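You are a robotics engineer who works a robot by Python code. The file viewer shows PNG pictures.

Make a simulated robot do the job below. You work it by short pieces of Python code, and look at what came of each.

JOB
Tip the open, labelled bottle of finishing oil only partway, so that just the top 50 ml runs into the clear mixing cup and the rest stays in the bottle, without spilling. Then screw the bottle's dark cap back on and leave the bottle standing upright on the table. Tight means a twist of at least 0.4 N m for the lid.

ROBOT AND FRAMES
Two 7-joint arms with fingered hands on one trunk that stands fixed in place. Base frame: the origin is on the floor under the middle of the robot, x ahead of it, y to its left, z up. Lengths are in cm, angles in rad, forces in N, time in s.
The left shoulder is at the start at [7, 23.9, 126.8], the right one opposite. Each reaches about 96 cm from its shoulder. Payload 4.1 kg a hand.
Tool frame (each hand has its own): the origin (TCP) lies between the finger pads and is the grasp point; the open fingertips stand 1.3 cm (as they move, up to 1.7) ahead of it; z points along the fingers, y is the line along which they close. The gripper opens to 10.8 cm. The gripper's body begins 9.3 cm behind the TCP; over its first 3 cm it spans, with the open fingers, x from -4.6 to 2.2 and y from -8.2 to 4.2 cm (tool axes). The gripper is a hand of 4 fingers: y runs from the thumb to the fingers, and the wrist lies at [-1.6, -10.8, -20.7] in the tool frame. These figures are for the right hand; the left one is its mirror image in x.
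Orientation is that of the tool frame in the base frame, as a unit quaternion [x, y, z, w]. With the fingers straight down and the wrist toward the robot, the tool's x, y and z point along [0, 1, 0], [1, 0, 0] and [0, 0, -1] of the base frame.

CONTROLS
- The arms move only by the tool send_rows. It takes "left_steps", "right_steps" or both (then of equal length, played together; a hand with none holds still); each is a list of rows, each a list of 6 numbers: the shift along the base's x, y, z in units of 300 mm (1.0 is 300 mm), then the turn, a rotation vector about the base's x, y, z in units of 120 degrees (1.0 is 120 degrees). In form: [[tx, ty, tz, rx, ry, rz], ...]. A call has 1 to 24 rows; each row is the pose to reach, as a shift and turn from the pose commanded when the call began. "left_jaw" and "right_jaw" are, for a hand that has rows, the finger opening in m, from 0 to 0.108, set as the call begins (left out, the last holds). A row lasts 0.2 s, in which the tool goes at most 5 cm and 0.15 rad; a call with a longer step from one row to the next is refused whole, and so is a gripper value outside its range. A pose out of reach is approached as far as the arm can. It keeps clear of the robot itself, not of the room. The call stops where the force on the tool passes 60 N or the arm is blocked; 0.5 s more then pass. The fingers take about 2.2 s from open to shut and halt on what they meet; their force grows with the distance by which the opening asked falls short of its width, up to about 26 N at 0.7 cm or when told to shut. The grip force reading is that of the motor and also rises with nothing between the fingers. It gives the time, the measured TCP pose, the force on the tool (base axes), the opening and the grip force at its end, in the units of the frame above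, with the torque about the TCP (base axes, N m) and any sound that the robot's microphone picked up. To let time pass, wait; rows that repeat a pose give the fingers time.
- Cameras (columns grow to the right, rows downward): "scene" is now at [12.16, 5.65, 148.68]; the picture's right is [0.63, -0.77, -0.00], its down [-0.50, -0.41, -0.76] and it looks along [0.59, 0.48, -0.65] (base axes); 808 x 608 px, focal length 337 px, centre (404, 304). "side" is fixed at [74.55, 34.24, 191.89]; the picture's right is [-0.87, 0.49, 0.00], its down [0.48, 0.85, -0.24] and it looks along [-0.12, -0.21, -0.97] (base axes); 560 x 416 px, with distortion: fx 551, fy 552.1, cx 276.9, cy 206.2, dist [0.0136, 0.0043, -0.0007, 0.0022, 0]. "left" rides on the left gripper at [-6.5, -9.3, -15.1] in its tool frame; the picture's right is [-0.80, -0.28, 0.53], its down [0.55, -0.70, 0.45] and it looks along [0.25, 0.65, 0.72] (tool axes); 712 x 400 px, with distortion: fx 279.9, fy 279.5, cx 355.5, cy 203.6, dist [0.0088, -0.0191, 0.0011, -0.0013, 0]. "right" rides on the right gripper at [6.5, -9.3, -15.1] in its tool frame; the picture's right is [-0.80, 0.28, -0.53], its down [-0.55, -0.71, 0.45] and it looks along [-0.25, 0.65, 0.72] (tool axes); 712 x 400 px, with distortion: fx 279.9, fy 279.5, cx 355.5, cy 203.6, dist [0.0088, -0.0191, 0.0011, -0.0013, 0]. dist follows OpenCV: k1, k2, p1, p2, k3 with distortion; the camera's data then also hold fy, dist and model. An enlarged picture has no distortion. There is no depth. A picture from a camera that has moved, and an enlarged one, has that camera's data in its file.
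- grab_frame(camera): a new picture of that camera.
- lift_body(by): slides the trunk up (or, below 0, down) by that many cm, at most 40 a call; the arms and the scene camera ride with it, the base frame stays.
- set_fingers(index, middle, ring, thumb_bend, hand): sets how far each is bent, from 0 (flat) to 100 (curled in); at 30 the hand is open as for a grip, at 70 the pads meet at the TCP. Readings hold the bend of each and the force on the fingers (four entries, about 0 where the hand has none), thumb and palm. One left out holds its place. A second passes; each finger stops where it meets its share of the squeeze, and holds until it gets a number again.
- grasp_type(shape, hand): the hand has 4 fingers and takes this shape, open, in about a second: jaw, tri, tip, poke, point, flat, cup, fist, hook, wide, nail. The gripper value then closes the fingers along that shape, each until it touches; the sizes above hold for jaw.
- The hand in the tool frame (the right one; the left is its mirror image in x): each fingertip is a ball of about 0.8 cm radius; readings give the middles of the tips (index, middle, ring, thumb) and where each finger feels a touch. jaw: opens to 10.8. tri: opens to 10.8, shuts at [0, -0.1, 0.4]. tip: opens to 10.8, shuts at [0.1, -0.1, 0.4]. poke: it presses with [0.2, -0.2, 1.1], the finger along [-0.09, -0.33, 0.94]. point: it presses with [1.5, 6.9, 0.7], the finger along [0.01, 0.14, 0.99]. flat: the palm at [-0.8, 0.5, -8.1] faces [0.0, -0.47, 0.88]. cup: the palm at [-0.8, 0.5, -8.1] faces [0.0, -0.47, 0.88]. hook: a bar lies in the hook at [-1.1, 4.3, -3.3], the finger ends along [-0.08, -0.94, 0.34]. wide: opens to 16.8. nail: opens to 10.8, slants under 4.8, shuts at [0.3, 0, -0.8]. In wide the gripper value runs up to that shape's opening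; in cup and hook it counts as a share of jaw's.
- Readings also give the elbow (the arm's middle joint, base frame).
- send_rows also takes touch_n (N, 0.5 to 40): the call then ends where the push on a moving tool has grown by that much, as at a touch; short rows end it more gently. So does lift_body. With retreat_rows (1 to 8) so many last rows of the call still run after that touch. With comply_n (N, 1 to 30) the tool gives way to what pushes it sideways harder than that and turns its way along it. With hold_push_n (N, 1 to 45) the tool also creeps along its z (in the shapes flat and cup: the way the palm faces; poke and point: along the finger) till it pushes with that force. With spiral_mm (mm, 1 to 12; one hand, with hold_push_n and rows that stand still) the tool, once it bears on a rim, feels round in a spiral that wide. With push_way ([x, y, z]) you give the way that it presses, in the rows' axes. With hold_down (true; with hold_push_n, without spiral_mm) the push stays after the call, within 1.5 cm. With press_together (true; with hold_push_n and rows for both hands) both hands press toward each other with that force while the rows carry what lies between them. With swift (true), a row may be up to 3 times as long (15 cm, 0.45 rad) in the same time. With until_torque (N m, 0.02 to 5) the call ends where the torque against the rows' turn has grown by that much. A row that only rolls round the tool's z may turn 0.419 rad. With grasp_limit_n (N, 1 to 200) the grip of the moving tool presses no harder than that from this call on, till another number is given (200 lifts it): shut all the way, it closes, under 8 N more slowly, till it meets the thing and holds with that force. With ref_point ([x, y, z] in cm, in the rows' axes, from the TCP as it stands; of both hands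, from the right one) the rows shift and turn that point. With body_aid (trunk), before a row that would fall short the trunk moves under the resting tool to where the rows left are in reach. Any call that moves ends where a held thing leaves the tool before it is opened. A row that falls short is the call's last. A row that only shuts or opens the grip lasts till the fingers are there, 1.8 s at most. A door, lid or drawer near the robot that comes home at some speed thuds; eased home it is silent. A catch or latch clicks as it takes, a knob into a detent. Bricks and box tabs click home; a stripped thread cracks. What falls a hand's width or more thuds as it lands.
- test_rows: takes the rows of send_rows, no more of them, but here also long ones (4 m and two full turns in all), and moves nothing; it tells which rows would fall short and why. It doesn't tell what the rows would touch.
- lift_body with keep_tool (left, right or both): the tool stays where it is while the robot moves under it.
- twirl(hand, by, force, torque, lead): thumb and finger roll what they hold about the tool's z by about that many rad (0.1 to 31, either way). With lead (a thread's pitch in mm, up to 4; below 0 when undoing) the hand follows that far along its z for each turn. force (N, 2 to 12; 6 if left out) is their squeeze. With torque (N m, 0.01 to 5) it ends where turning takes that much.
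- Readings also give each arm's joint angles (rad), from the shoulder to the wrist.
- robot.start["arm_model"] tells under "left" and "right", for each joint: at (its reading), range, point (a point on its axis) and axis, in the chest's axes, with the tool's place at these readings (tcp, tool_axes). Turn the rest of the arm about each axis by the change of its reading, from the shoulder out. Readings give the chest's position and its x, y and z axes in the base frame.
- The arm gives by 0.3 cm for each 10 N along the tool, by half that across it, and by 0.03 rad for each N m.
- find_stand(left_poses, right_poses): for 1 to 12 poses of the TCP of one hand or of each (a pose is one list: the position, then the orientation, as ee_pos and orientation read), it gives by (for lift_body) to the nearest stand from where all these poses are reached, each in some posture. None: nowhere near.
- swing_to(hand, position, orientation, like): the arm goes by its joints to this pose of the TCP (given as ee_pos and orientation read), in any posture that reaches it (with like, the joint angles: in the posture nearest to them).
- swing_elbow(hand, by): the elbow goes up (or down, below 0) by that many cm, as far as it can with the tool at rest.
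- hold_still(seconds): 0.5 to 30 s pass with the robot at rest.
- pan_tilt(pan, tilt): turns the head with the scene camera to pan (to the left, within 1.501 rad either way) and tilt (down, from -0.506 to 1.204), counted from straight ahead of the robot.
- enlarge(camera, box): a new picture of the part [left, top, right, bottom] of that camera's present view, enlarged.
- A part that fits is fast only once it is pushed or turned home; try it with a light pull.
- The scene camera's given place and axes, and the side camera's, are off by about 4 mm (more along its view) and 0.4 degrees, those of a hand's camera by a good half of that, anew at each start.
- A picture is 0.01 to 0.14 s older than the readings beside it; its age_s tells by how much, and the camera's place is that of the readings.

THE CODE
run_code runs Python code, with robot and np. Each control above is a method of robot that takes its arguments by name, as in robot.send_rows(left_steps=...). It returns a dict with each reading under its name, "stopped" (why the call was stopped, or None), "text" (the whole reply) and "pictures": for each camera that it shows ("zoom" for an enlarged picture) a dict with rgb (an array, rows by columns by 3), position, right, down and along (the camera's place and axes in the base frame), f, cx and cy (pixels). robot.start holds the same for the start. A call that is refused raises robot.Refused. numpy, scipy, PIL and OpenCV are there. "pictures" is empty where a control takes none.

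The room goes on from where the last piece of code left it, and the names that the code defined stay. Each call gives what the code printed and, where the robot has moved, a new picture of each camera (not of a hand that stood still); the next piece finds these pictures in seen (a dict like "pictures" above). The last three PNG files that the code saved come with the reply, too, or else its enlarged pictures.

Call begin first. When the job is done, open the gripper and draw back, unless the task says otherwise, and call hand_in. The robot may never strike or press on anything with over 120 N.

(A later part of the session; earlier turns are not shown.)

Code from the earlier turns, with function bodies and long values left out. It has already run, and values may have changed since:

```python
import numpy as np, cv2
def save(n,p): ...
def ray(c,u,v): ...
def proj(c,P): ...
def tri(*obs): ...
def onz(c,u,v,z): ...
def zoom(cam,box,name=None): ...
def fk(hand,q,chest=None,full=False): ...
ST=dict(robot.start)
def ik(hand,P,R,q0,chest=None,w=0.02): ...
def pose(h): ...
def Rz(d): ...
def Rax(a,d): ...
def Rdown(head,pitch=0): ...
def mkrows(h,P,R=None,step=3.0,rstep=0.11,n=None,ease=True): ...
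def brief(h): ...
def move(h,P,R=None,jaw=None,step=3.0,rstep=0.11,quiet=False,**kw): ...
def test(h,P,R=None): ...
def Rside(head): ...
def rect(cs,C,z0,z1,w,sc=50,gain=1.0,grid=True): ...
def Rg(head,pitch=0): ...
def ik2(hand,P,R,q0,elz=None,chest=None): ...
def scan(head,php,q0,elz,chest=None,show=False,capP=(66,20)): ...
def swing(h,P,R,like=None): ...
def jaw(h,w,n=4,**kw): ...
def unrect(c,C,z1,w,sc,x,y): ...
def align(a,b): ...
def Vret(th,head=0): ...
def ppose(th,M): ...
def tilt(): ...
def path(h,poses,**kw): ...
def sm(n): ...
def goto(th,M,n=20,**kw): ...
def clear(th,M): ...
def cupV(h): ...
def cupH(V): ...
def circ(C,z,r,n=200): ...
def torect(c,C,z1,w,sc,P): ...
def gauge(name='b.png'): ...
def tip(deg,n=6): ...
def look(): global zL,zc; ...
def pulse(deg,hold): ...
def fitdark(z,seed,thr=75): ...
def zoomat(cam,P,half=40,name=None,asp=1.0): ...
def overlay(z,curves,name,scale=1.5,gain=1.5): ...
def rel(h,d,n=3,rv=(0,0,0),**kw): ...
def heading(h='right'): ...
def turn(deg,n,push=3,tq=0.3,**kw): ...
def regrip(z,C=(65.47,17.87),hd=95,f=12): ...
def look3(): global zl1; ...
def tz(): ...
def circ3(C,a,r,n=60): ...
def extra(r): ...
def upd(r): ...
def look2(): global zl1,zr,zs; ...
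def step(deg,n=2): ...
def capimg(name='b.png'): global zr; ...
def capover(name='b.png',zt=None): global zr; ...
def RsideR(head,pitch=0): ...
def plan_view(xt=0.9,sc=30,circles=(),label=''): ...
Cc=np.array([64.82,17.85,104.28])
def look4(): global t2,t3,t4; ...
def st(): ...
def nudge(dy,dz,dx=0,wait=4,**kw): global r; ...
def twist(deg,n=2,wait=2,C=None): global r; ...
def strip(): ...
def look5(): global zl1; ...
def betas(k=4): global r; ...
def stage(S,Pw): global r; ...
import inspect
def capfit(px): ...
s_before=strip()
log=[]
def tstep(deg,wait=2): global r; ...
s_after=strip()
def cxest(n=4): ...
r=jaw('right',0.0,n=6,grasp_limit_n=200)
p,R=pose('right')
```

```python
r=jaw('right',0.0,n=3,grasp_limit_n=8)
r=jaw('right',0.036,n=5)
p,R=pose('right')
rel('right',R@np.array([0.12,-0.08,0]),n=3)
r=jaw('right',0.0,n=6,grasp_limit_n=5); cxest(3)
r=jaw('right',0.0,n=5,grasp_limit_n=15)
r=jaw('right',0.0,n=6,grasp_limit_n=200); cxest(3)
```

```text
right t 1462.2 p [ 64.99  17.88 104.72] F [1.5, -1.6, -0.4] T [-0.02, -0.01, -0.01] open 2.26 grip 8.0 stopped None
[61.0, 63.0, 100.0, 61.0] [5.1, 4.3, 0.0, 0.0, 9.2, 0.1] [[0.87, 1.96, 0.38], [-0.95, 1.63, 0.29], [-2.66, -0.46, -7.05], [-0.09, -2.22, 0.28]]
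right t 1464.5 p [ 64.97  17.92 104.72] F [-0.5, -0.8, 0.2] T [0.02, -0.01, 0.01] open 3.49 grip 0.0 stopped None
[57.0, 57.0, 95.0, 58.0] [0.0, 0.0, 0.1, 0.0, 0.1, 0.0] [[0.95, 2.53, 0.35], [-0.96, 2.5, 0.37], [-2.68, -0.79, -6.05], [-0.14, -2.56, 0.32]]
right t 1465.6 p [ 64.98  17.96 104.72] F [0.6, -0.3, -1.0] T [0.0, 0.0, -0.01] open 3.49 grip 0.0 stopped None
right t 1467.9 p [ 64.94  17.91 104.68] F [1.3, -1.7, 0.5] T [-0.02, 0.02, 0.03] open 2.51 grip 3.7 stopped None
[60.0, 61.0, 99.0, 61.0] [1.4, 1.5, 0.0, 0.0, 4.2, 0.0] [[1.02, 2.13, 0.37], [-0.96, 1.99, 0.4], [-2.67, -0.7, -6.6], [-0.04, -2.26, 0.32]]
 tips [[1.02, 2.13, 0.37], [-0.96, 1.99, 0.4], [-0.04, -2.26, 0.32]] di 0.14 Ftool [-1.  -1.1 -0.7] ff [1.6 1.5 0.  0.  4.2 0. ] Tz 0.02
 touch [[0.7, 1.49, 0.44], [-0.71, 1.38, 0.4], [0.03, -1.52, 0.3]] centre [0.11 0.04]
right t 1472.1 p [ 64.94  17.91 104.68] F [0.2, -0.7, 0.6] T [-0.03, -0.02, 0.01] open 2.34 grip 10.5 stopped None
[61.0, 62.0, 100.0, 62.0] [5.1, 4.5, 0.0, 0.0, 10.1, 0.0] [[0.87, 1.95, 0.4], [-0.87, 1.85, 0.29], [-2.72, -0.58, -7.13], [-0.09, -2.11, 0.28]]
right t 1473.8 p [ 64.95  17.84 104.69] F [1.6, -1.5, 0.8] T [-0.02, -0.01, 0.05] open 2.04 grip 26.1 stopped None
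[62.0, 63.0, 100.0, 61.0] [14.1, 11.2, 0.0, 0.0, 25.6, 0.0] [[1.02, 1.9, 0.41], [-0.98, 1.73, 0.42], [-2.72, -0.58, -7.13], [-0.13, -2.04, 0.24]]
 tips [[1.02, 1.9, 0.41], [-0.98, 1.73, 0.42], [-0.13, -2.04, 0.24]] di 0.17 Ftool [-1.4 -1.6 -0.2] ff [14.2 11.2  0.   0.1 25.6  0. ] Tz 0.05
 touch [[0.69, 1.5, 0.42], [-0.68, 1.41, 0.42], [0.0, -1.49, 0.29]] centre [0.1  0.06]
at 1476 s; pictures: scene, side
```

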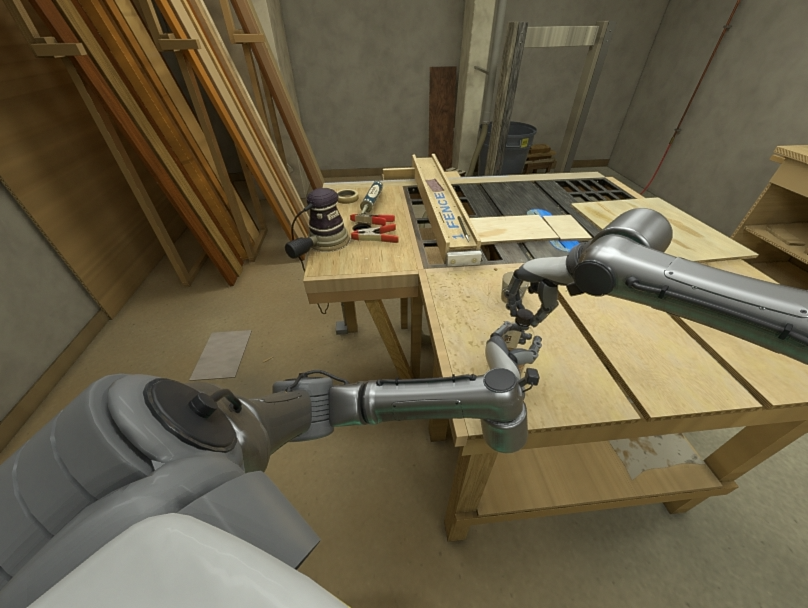

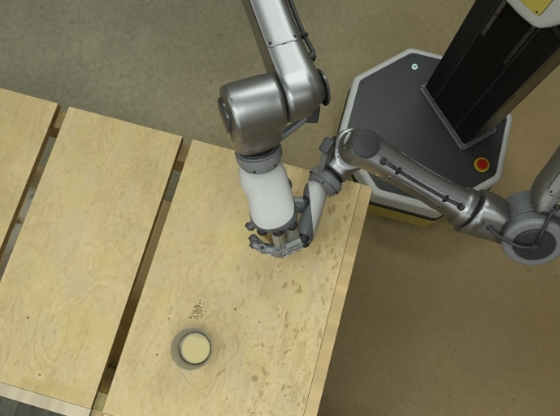

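```python
cap_t=np.array([0.1,0.03,0.])
def tstep(deg,wait=0,dx=0,dy=0):
    global r
    p,R=pose('right');d=R@np.array([dx,dy,0])/30
    rows=[[d[0]*s,d[1]*s,0,0,0,deg/120*s] for s in [1]+[1]*wait]
    r=upd(robot.send_rows(right_steps=rows,ref_point=(R@cap_t).tolist()))
    F=np.array(r.get('right_mean force',r['right_wrist_force']))
    FL=np.array(r.get('left_mean force',r['left_wrist_force']))
    pl,_=pose('left')
    TL=np.array(r['left_ft_torque'])+np.cross((pl-Cc)/100,FL-np.array([0,0,5.7]))
    T=np.array(r['right_fingertips']);di=T[0,1]-T[1,1]
    print('hd %.1f Tz %.2f left %.2f di %.2f'%(heading(),r['right_ft_torque'][2],TL[2],di),'Ftool',(R.T@F).round(1),'ff',r['right_finger forces'],'th',T[3],'touch',r.get('right_touch'),r['stopped'])
    log.append((heading(),r['right_ft_torque'][2],TL[2]))
    return r['right_ft_torque'][2],F,di
best=0;nb=0
for i in range(14):
    t,F,di=tstep(-3)
    if t>best+0.01: best=t;nb=0
    else: nb+=1
    if t>=0.52 or np.linalg.norm(F[:2])>5.5 or nb>=4 or t<best-0.12 or abs(di)>0.45 or r['stopped']: break
print(tz())
s_after=strip(); save('a.png',np.vstack([s_before,s_after]))
```

```text
hd 70.1 Tz 0.11 left -0.09 di 0.16 Ftool [-1.9 -2.9  0.4] ff [14.5, 9.3, 0.1, 0.1, 26.6, 0.0] th [-0.13 -2.04  0.24] touch [[0.87, 1.44, 0.4], [-0.71, 1.34, 0.44], None, [0.0, -1.51, 0.3]] None
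hd 67.3 Tz 0.22 left -0.17 di 0.06 Ftool [-2.7 -2.7 -0.4] ff [13.6, 8.8, 0.0, 0.1, 27.2, 0.1] th [-0.13 -2.04  0.24] touch [[0.93, 1.54, 0.47], [-0.6, 1.39, 0.39], None, [0.0, -1.48, 0.29]] None
hd 64.1 Tz 0.34 left -0.29 di 0.06 Ftool [-2.  -1.9  0.6] ff [14.4, 8.5, 0.0, 0.0, 27.0, 0.0] th [-0.13 -2.04  0.24] touch [[0.93, 1.43, 0.35], [-0.61, 1.42, 0.36], None, [0.18, -1.49, 0.22]] None
hd 61.3 Tz 0.42 left -0.41 di 0.06 Ftool [-3.2 -2.2  0.3] ff [15.0, 8.8, 0.0, 0.0, 28.1, 0.0] th [-0.13 -2.04  0.24] touch [[0.79, 1.52, 0.46], [-0.66, 1.25, 0.31], None, [0.09, -1.48, 0.31]] None
hd 58.7 Tz 0.42 left -0.44 di 0.06 Ftool [-2.8 -2.1 -0.6] ff [14.9, 10.2, 0.1, 0.0, 25.8, 0.0] th [-0.13 -2.04  0.24] touch [[0.77, 1.49, 0.39], [-0.64, 1.36, 0.4], None, [0.0, -1.48, 0.3]] None
hd 55.6 Tz 0.29 left -0.29 di -0.02 Ftool [-0.1 -1.7 -0.6] ff [14.5, 11.9, 0.1, 0.0, 24.0, 0.0] th [-0.13 -2.04  0.24] touch [[0.8, 1.43, 0.38], [-0.65, 1.41, 0.46], None, [-0.15, -1.44, 0.38]] None
[ 0.303 -0.387]
at 1482 s; pictures: scene, right, side, a.png
```

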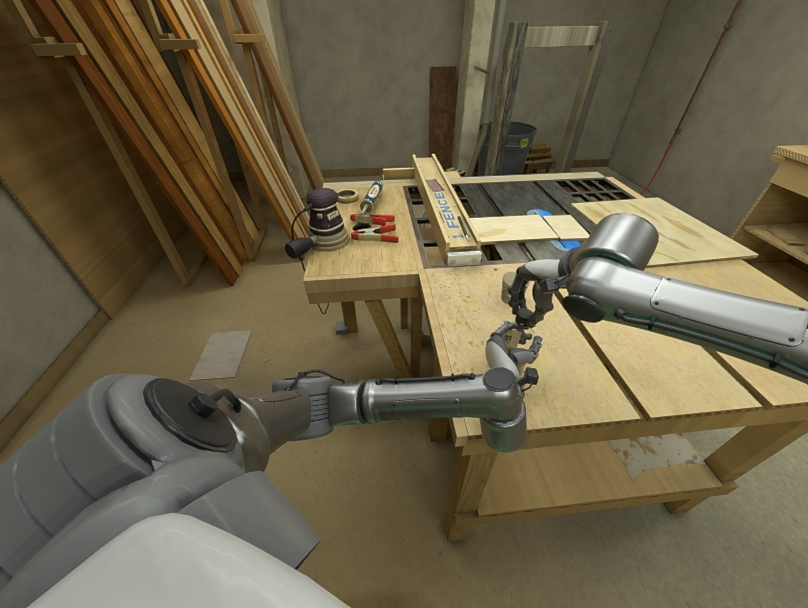

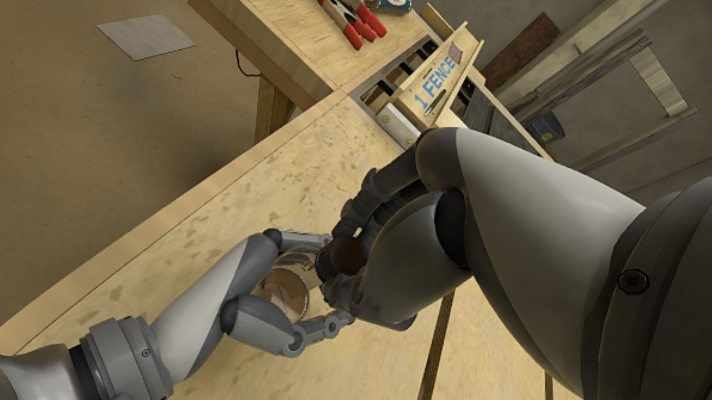

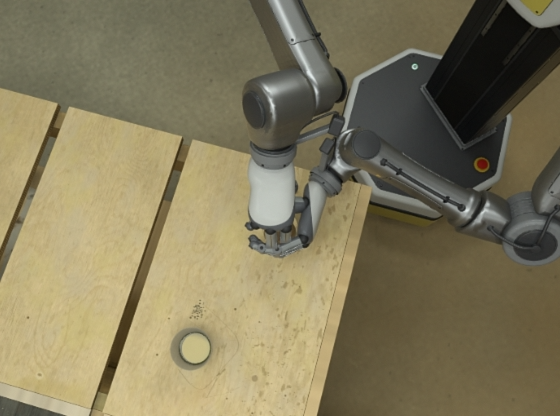

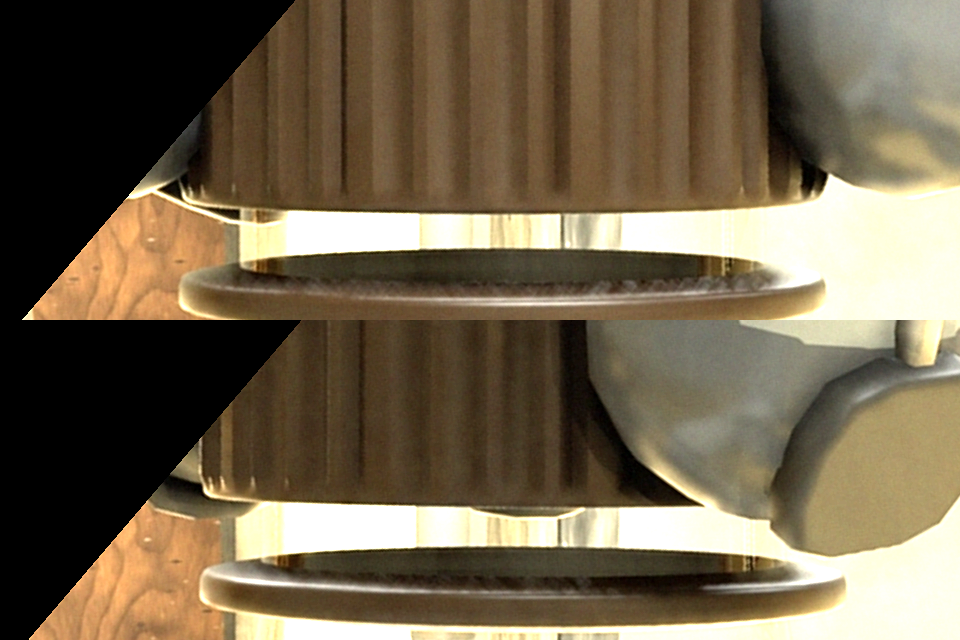

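```python
di=-0.02
for i in range(12):
    dx=float(np.clip((di-0.06)*0.6,-0.08,0.05))
    t,F,di=tstep(-2,dx=dx)
    if t>=0.52 or np.linalg.norm(F[:2])>5.5 or t<0.15 or abs(di)>0.35 or r['stopped']: break
print(tz())
s_after=strip(); save('a.png',np.vstack([s_before,s_after]))
```

```text
hd 53.2 Tz 0.37 left -0.35 di -0.19 Ftool [-0.5 -1.4  0.5] ff [14.5, 11.5, 0.0, 0.0, 24.7, 0.0] th [-0.13 -2.04  0.24] touch [[0.7, 1.48, 0.46], [-0.68, 1.32, 0.41], None, [-0.12, -1.52, 0.3]] None
hd 51.6 Tz 0.42 left -0.39 di -0.10 Ftool [ 1.2 -1.1 -0. ] ff [14.4, 11.4, 0.0, 0.0, 24.7, 0.0] th [-0.13 -2.04  0.24] touch [[0.67, 1.4, 0.44], [-0.85, 1.4, 0.44], None, [-0.13, -1.53, 0.25]] None
hd 49.8 Tz 0.51 left -0.50 di -0.19 Ftool [ 2.4 -0.8 -0. ] ff [14.6, 11.6, 0.1, 0.0, 24.9, 0.0] th [-0.13 -2.04  0.24] touch [[0.74, 1.43, 0.36], [-0.76, 1.36, 0.44], None, [0.05, -1.57, 0.26]] None
hd 47.8 Tz 0.50 left -0.51 di -0.19 Ftool [ 2.3 -0.8 -0.6] ff [15.1, 11.4, 0.0, 0.1, 25.0, 0.0] th [-0.13 -2.04  0.24] touch [[0.68, 1.4, 0.37], [-0.8, 1.38, 0.34], None, [-0.11, -1.48, 0.26]] None
hd 45.6 Tz 0.52 left -0.51 di -0.19 Ftool [ 3.7 -0.8 -0.1] ff [15.0, 10.9, 0.1, 0.0, 24.3, 0.1] th [-0.13 -2.04  0.24] touch [[0.73, 1.32, 0.47], [-0.73, 1.4, 0.4], None, [-0.03, -1.42, 0.35]] None
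[ 0.513 -0.5  ]
at 1487 s; pictures: scene, right, side, a.png
```

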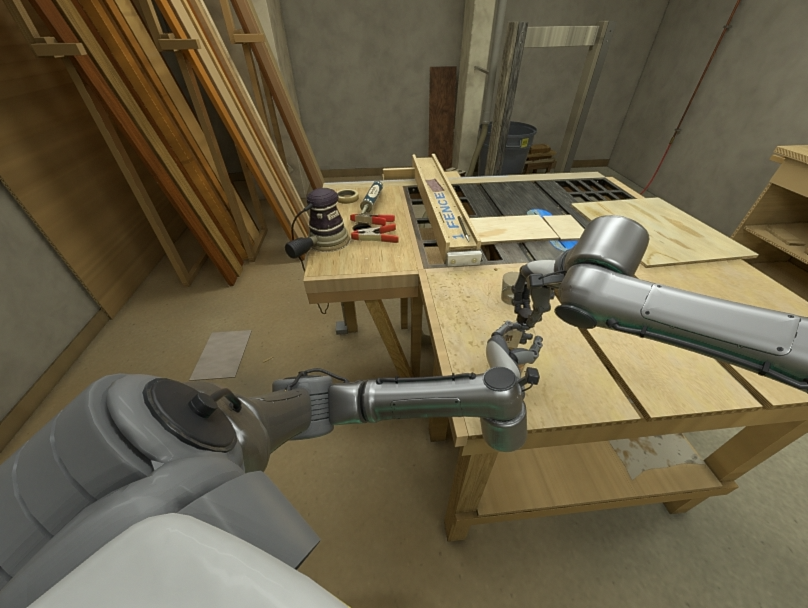

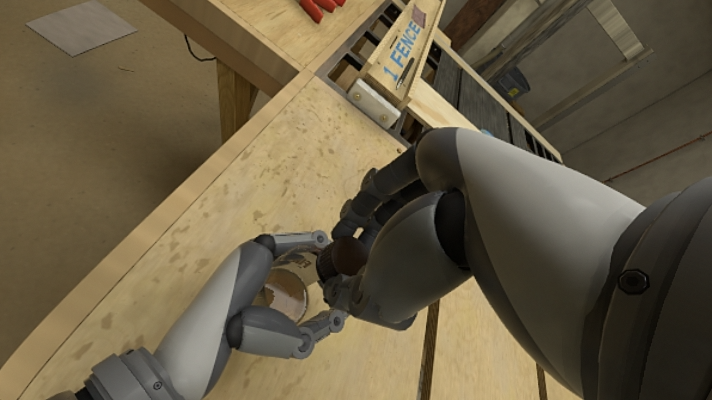

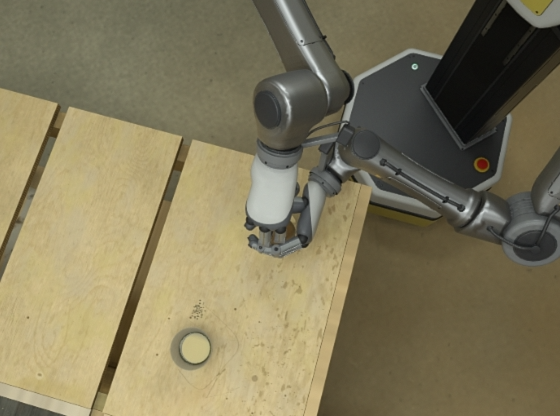

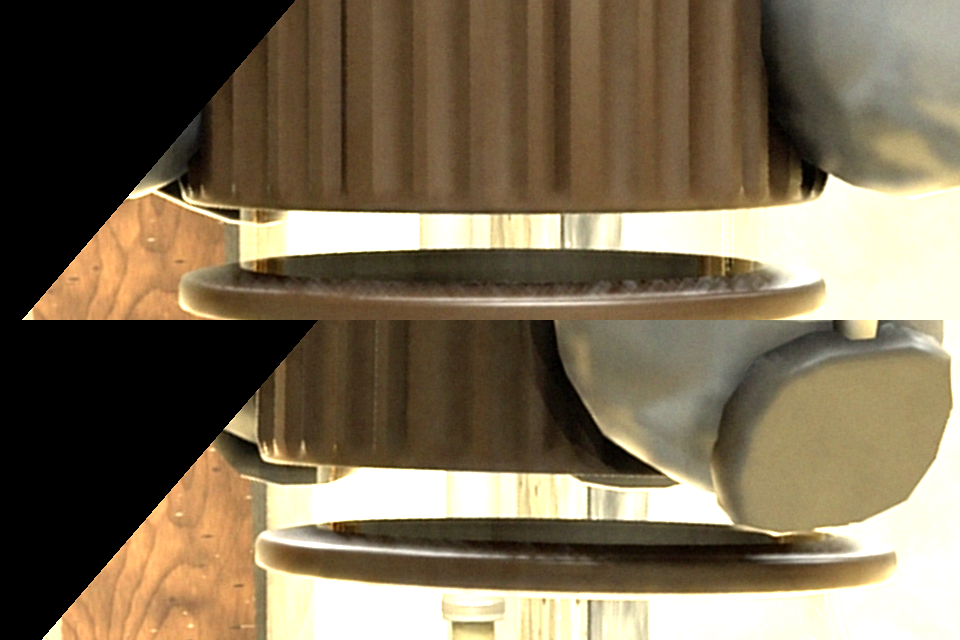

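```python
print(tz())
t,F,di=tstep(2.5,dx=0.15)   # take the elastic wind-up out of the arm (still clockwise torque)
r=jaw('right',0.0,n=4,grasp_limit_n=8)
r=jaw('right',0.05,n=7)
r=upd(robot.hold_still(seconds=1)); print(r['left_mean force'],r['left_ft_torque'],r['left_finger forces'],r['left_elbow'],r['right_mean force'])
p,R=pose('right')
rel('right',[0,0,5],n=5)
s_after=strip(); save('c.png',np.vstack([s_before,s_after]))
look5()
```

```text
[ 0.523 -0.483]
hd 47.8 Tz 0.36 left -0.37 di -0.02 Ftool [ 2.7 -1.5  0.7] ff [14.1, 10.7, 0.1, 0.0, 23.5, 0.0] th [-0.13 -2.04  0.24] touch [[0.72, 1.47, 0.46], [-0.84, 1.41, 0.39], None, [0.1, -1.49, 0.28]] None
right t 1490.8 p [ 65.1   17.82 104.75] F [-1.2, 0.3, 0.4] T [-0.02, 0.02, 0.16] open 2.28 grip 7.9 stopped None
[62.0, 61.0, 100.0, 61.0] [4.7, 3.3, 0.1, 0.0, 7.6, 0.0] [[0.83, 1.93, 0.37], [-0.84, 1.9, 0.4], [-2.72, -0.58, -7.13], [-0.11, -2.14, 0.33]]
right t 1493.7 p [ 65.06  17.82 104.69] F [0.7, 0.0, -1.0] T [-0.01, 0.01, 0.01] open 5.03 grip 0.1 stopped None
[52.0, 52.0, 95.0, 50.0] [0.1, 0.0, 0.0, 0.0, 0.0, 0.1] [[0.91, 3.17, 0.43], [-0.86, 3.15, 0.29], [-2.69, -0.73, -6.06], [-0.35, -3.43, 0.25]]
[-0.44, -0.66, 6.26] [0.08, 0.22, 0.02] [16.0, 12.1, 3.0, 0.0, 32.1, 0.0] [26.29, 39.58, 98.14] [0.12, 0.17, -0.18]
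right t 1496.3 p [ 65.06  17.78 109.65] F [-0.1, -0.2, 0.7] T [-0.02, 0.02, 0.01] open 5.03 grip 0.1 stopped None
at 1496 s; pictures: scene, right, side, c.png, a.png
```

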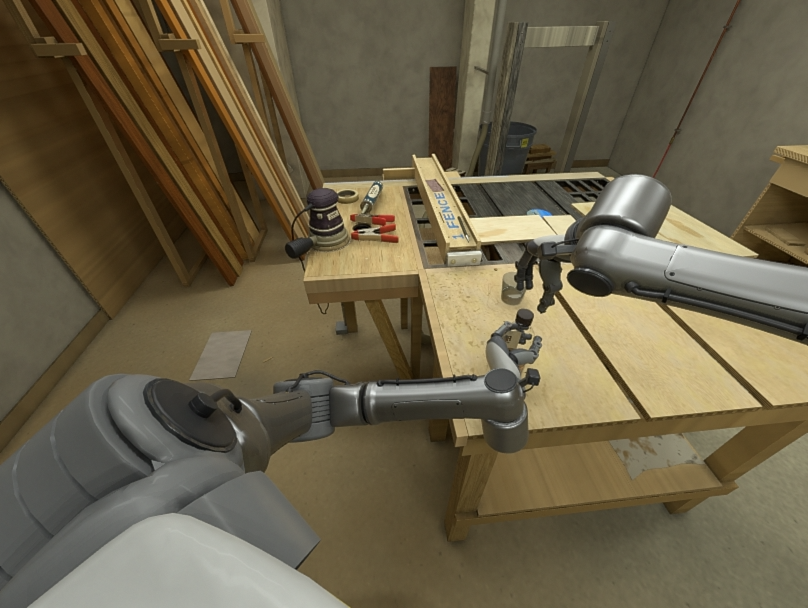

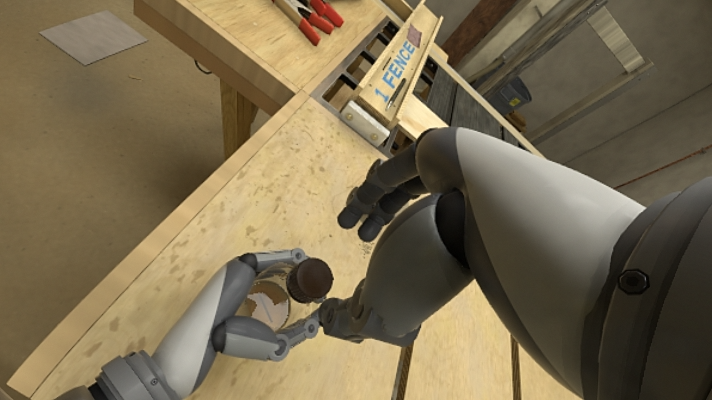

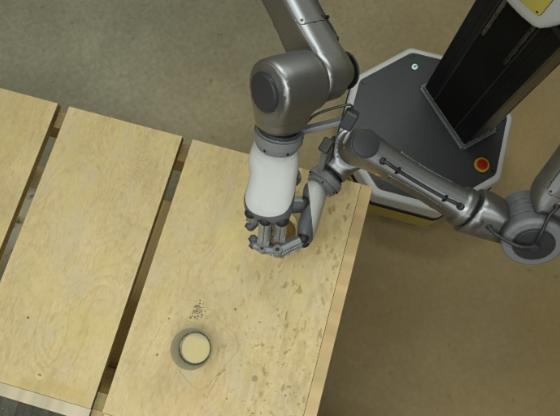

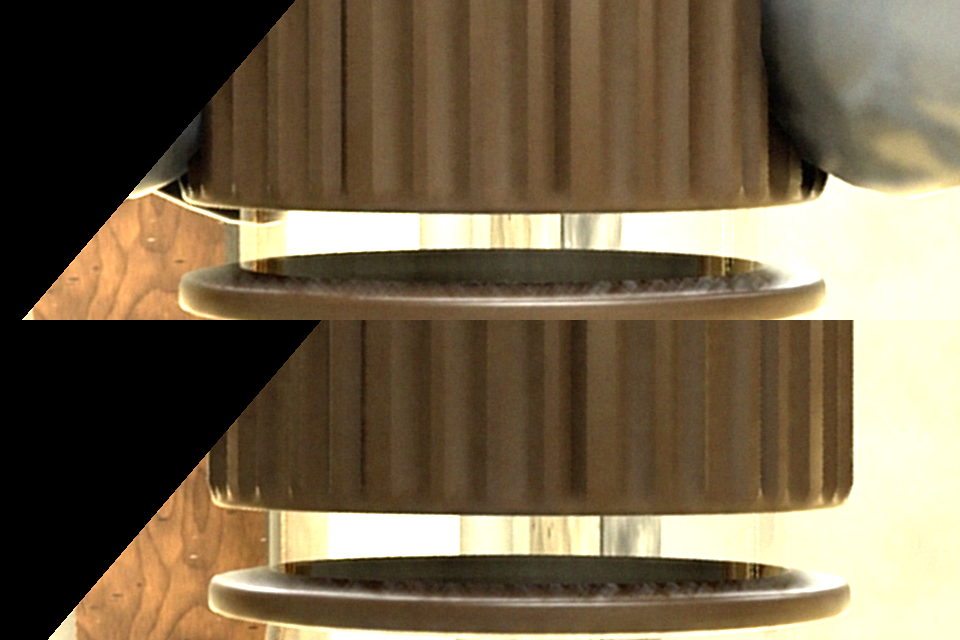

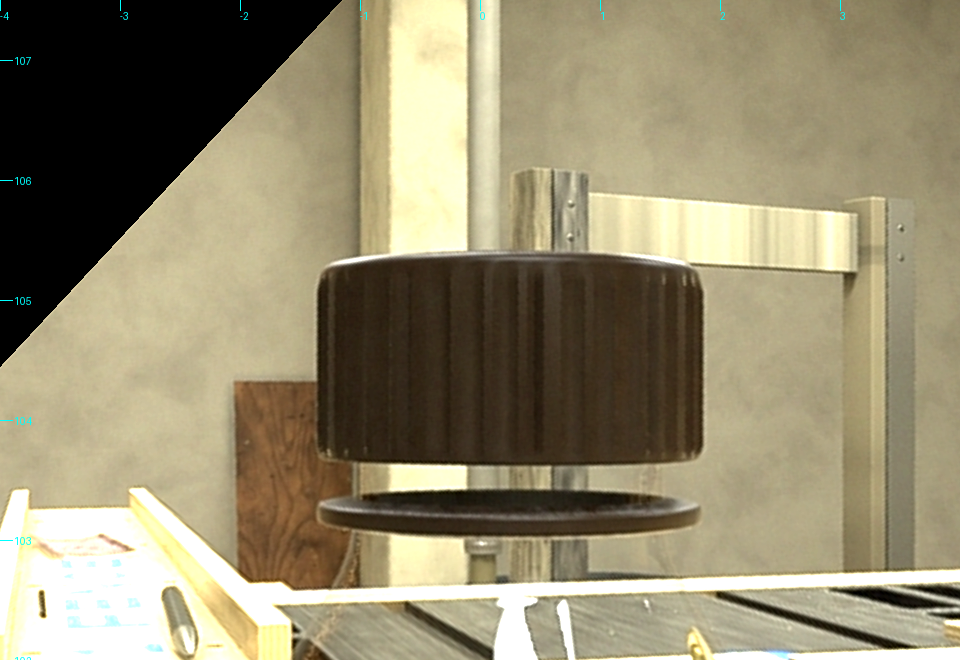

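```python
p,R=pose('right')
rel('right',[0,0,4],n=3)
move('right',np.array([62,-14,116.]),R)
pl,RL=pose('left');print(pl,RL)
d=np.array([70.8,31.5])-np.array([64.85,17.85])
rows=[[0,0,1.5/30,0,0,0]]+[[d[0]/30*s,d[1]/30*s,1.5/30,0,0,0] for s in np.arange(1,9)/8]+[[d[0]/30,d[1]/30,0,0,0,0]]
print(robot.test_rows(left_steps=rows)['text'])
print(ST['left_joint angles'],ST['left_elbow'])
```

```text
right t 1497.6 p [ 65.08  17.8  113.7 ] F [-0.7, -0.1, 0.1] T [0.01, 0.02, 0.0] open 5.03 grip 0.1 stopped None
right t 1501.0 p [ 61.94 -14.07 116.04] F [0.8, -0.2, 0.9] T [-0.01, 0.0, 0.03] open 5.04 grip 0.1 stopped None
[69.5  16.5  96.27] [[-0.09   0.258  0.962]
 [ 0.018  0.966 -0.257]
 [-0.996 -0.006 -0.092]]
every row is in reach
left fingertips at the last pose, as now bent (base frame): [[76.2, 32.0, 97.0], [75.8, 30.7, 95.1], [75.3, 31.4, 93.4], [75.1, 28.7, 96.1]]
[0.45, 0.515, -0.766, 1.899, 2.389, 1.393, -0.297] [26.21, 39.46, 97.86]
at 1501 s; pictures: scene, right, side
```

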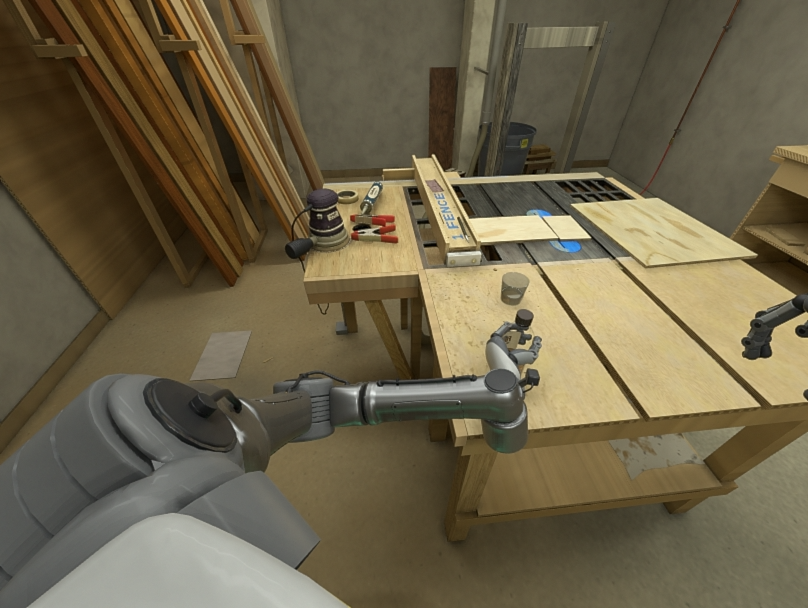

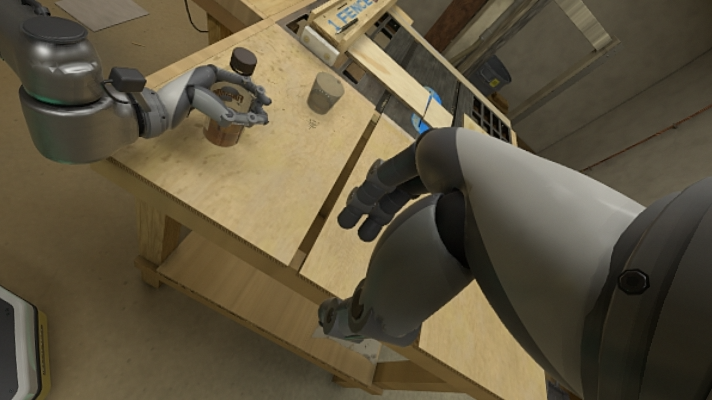

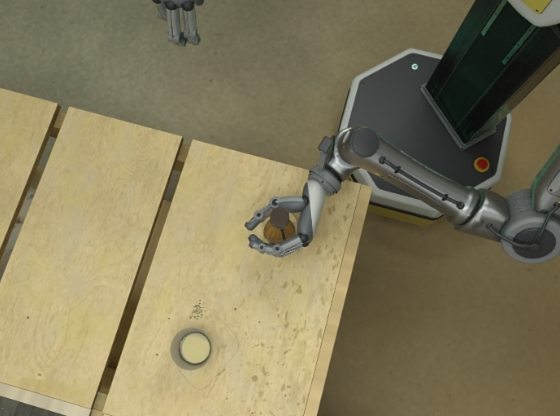

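```python
z1=zoom('right',[0,0,360,220],'a.png')
z2=zoom('side',[130,260,280,390],'b.png')
z3=zoom('scene',[440,260,600,470],'c.png')
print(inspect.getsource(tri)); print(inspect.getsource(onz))
for px in [(192,140),(372,185)]:
    print(onz(seen['side'],px,88))
print(z1['rgb'].shape,z3['rgb'].shape)
```

```text
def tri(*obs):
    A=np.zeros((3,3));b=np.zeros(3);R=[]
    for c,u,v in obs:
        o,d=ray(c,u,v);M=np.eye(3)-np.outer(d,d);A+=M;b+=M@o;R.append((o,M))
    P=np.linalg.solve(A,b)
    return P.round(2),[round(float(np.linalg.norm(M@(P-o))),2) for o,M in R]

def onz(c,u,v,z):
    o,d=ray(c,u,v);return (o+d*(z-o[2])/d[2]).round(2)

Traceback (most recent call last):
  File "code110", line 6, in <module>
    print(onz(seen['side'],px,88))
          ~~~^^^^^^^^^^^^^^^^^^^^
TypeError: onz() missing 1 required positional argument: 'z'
at 1501 s; pictures: a.png, b.png, c.png
```

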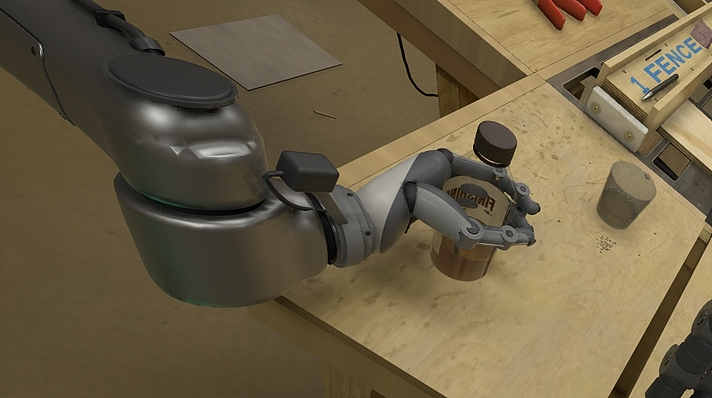

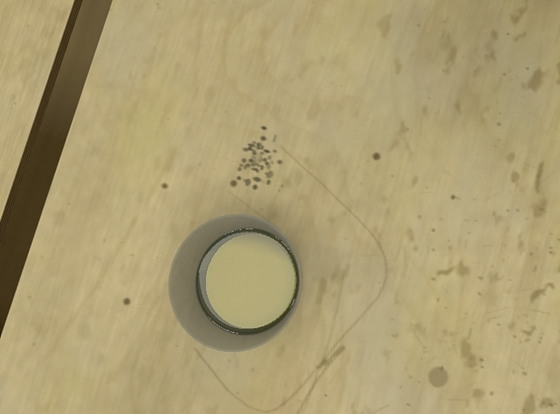

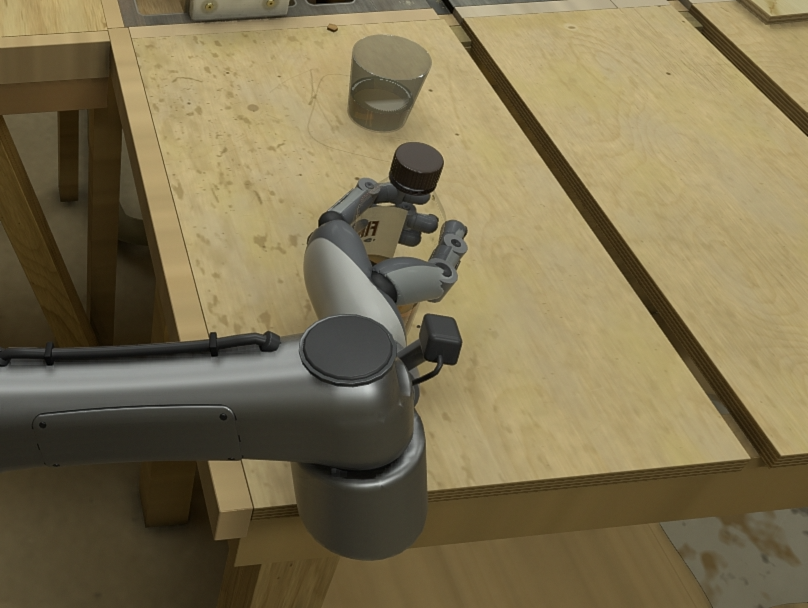

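```python
a=robot.start['pictures']['side']['rgb'][260:390,130:280]; b=robot.grab_frame(camera='side')['pictures']['side']['rgb'][260:390,130:280]
save('a.png',cv2.resize(np.hstack([a,b]),None,fx=3.5,fy=3.5,interpolation=cv2.INTER_CUBIC))
print(onz(seen['side'],192,140,88),onz(seen['side'],372,185,88),onz(seen['side'],310,414,88))
rel('left',[0,0,2.0],n=5)
r=upd(robot.hold_still(seconds=1)); print(r['left_mean force'],r['left_elbow'],r['left_finger forces'])
rel('left',[d[0],d[1],0],n=14,touch_n=8)
r=upd(robot.hold_still(seconds=1)); print(r['left_mean force'],r['left_elbow'],r['left_finger forces'],r['left_joint angles'])
```

```text
[70.32 -7.92 88.  ] [43.88 17.65 88.  ] [75.66 48.14 88.  ]
left t 1503.3 p [69.65 16.49 98.02] F [-0.1, -0.6, -1.6] T [-0.04, -0.04, -0.01] open 2.37 grip 24.9 stopped None
[-0.11, 0.32, -1.65] [26.63, 39.97, 98.34] [16.0, 12.0, 3.3, 0.0, 31.8, 0.1]
left t 1510.7 p [75.55 30.49 98.16] F [0.3, -0.2, -1.2] T [-0.04, -0.05, -0.02] open 2.37 grip 24.5 stopped None
[0.16, 0.12, -1.62] [26.39, 46.85, 103.31] [16.0, 11.9, 3.2, 0.0, 31.7, 0.1] [0.469, 0.744, -0.623, 1.784, 2.585, 1.138, -0.209]
at 1512 s; pictures: scene, left, side, a.png
```

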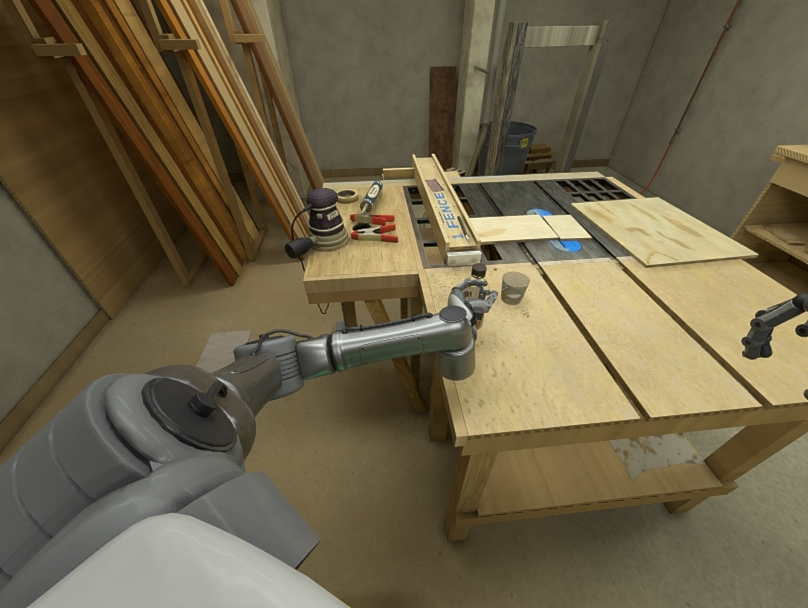

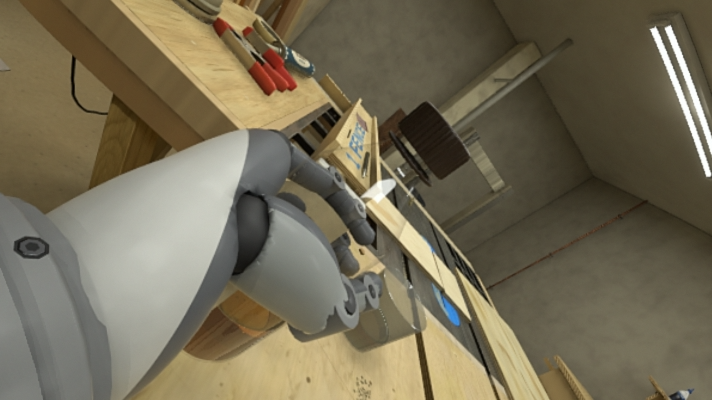

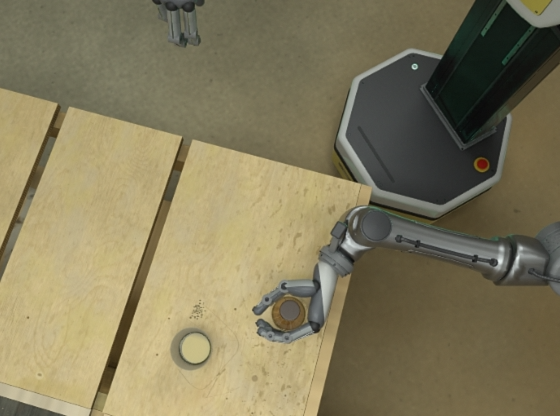

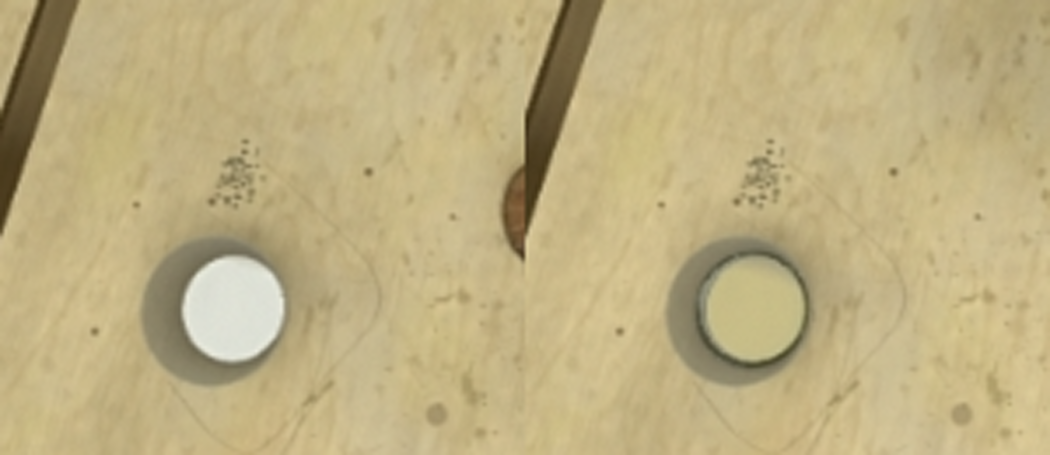

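```python
rel('left',[0,0,-1.2],n=4)
rel('left',[0,0,-1.2],n=16,touch_n=2.5)
r=upd(robot.hold_still(seconds=1)); print(r['left_mean force'],r['left_ft_torque'],r['left_ee_pos'])
z1=zoom('right',[150,0,360,130],'a.png')
```

```text
left t 1513.0 p [75.6  30.27 96.89] F [0.6, 0.7, -1.2] T [0.01, -0.06, 0.0] open 2.37 grip 25.1 stopped None
left t 1515.7 p [75.43 30.46 96.35] F [-0.2, -0.4, 1.1] T [-0.01, -0.06, -0.02] open 2.37 grip 24.6 stopped stopped in row 11 (left hand): the force on the tool changed by as much as was asked; the commanded pose now lies on the row's line, as far along as the tool got
[0.09, -0.58, 0.81] [0.02, -0.01, 0.0] [75.43, 30.46, 96.35]
at 1517 s; pictures: scene, left, side, a.png
```

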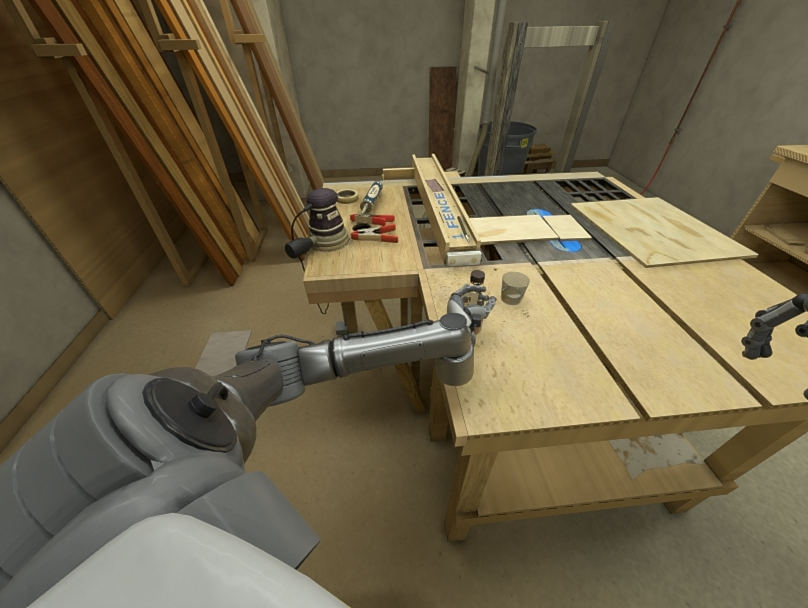

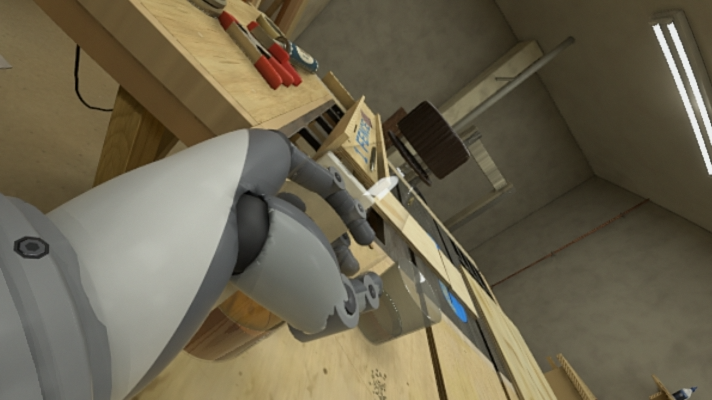

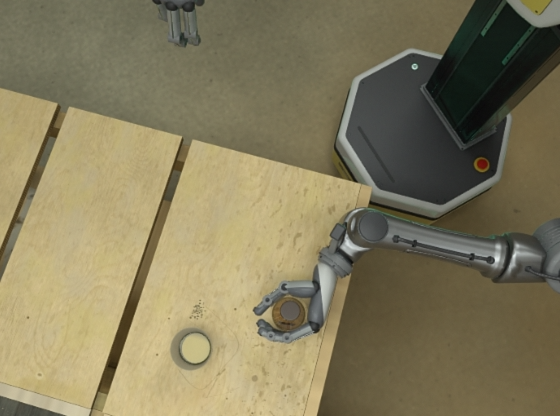

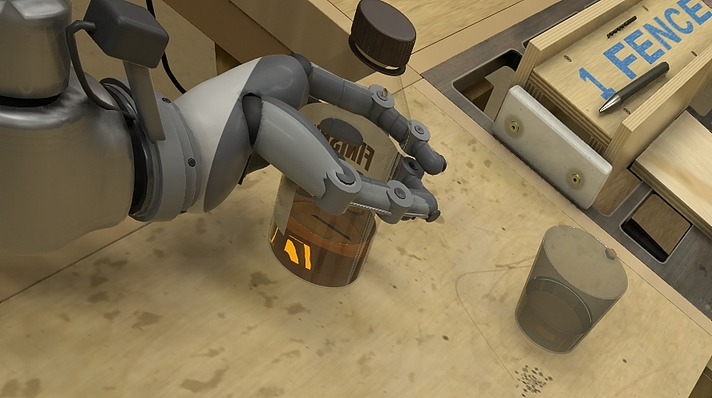

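```python
r=jaw('left',0.0,n=5,grasp_limit_n=8)
r=jaw('left',0.0,n=5,grasp_limit_n=3)
r=jaw('left',0.045,n=6)
r=jaw('left',0.108,n=10)
r=upd(robot.hold_still(seconds=1)); print(r['left_mean force'],r['left_finger forces'],r.get('left_touch'))
z1=zoom('right',[150,0,360,130],'a.png'); z2=zoom('side',[220,250,360,380],'b.png')
```

```text
left t 1518.2 p [75.42 30.41 96.35] F [-0.2, 1.4, 1.8] T [0.0, -0.02, 0.0] open 2.29 grip 8.2 stopped None
[59.0, 70.0, 66.0, 60.0] [4.4, 5.8, 0.3, 0.0, 9.8, 0.0] [[-0.92, 2.37, 0.4], [1.03, 0.61, 0.45], [2.87, 1.54, -0.19], [0.09, -1.99, 0.2]]
left t 1519.7 p [75.38 30.44 96.35] F [-0.7, -0.2, 0.6] T [0.03, -0.03, 0.0] open 2.49 grip 3.1 stopped None
[56.0, 69.0, 64.0, 60.0] [0.6, 3.1, 0.1, 0.0, 3.8, 0.1] [[-0.84, 2.71, 0.39], [0.96, 0.89, 0.38], [2.73, 1.73, -0.04], [0.12, -2.08, 0.34]]
left t 1522.4 p [75.39 30.45 96.34] F [0.7, 0.7, 0.0] T [-0.03, -0.05, 0.02] open 4.11 grip 1.5 stopped None
[54.0, 55.0, 58.0, 56.0] [1.1, 0.0, 0.1, 0.0, 0.9, 0.0] [[-0.85, 2.79, 0.38], [0.86, 2.88, 0.36], [2.78, 2.4, -0.05], [0.16, -2.71, 0.34]]
left t 1529.3 p [75.39 30.43 96.34] F [0.4, 0.2, -0.2] T [-0.01, 0.01, -0.05] open 10.36 grip 0.1 stopped None
[30.0, 30.0, 30.0, 31.0] [0.0, 0.1, 0.0, 0.1, 0.1, 0.0] [[-0.85, 6.12, 0.29], [0.87, 6.1, 0.46], [2.81, 6.15, 0.02], [0.74, -6.05, 0.23]]
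[0.22, -0.1, -0.21] [0.1, 0.0, 0.2, 0.1, 0.0, 0.1] None
at 1530 s; pictures: scene, left, side, a.png, b.png
```

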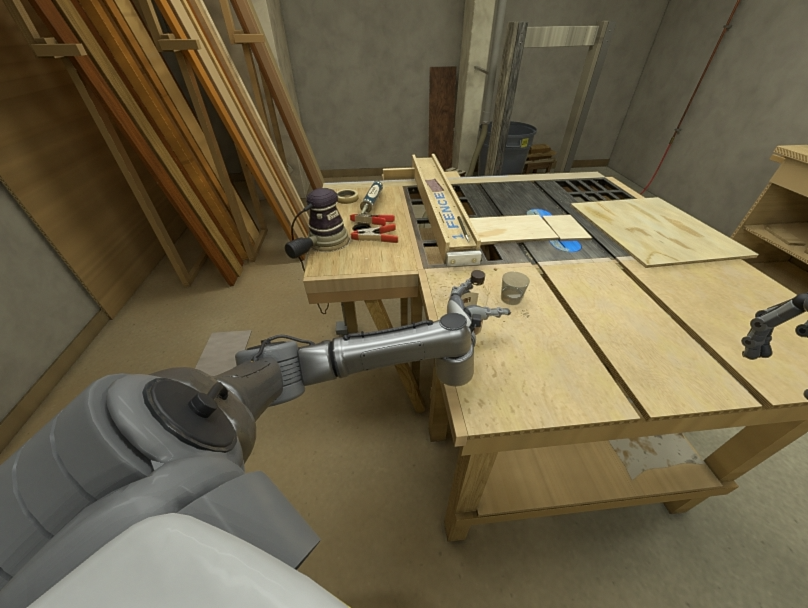

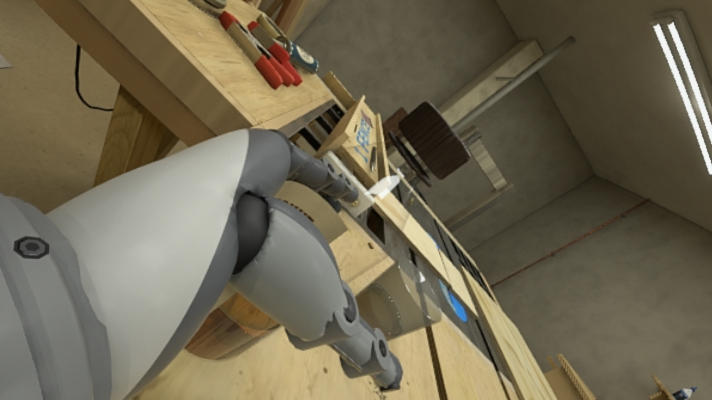

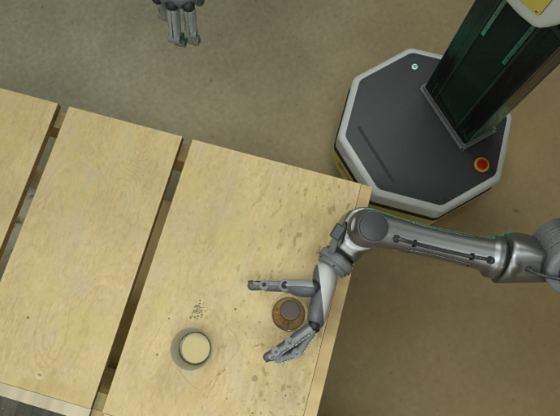

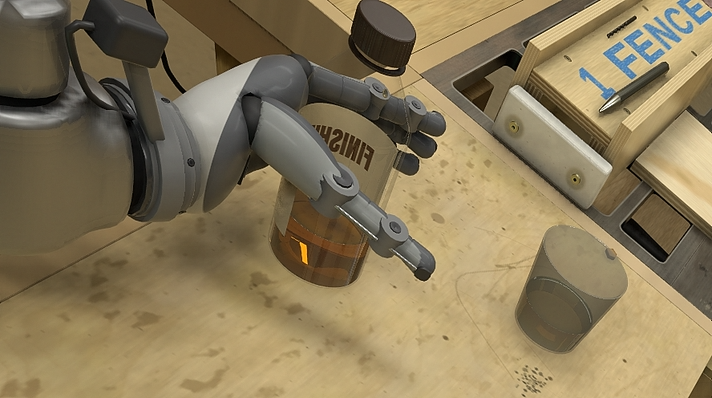

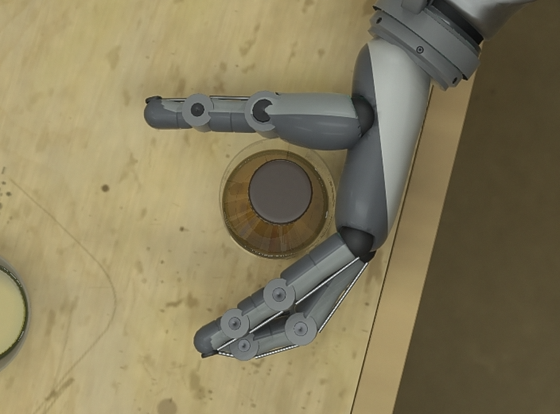

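```python
pl,RL=pose('left'); b=-RL[:,2].copy(); b[2]=0; b/=np.linalg.norm(b)
rows=[list(np.r_[(b*14+np.array([0,0,1.5]))/30*s,0,0,0]) for s in np.arange(1,11)/10]
print(robot.test_rows(left_steps=rows)['text'])
r=rel('left',b*5+np.array([0,0,0.5]),n=8,touch_n=3)
print(ST['left_elbow'],ST['left_finger forces'])
if not r['stopped']:
    r=rel('left',b*9+np.array([0,0,1.5]),n=9,touch_n=4)
print(ST['left_elbow'],ST['left_joint angles'])
```

```text
every row is in reach
left fingertips at the last pose, as now bent (base frame): [[64.1, 39.7, 98.7], [63.9, 39.8, 96.9], [63.4, 40.0, 95.0], [60.6, 28.0, 97.2]]
left t 1532.7 p [70.73 31.4  96.79] F [-1.1, 0.1, 0.5] T [0.0, -0.03, 0.01] open 10.36 grip 0.0 stopped None
[22.22, 49.2, 102.24] [0.0, 0.1, 0.0, 0.0, 0.0, 0.0]
left t 1536.8 p [61.99 33.98 98.34] F [-0.1, -0.1, 0.3] T [-0.02, -0.01, 0.01] open 10.36 grip 0.1 stopped None
[15.62, 53.5, 104.29] [0.176, 0.93, -0.571, 2.173, 2.543, 1.253, -0.169]
at 1537 s; pictures: scene, left, side
```

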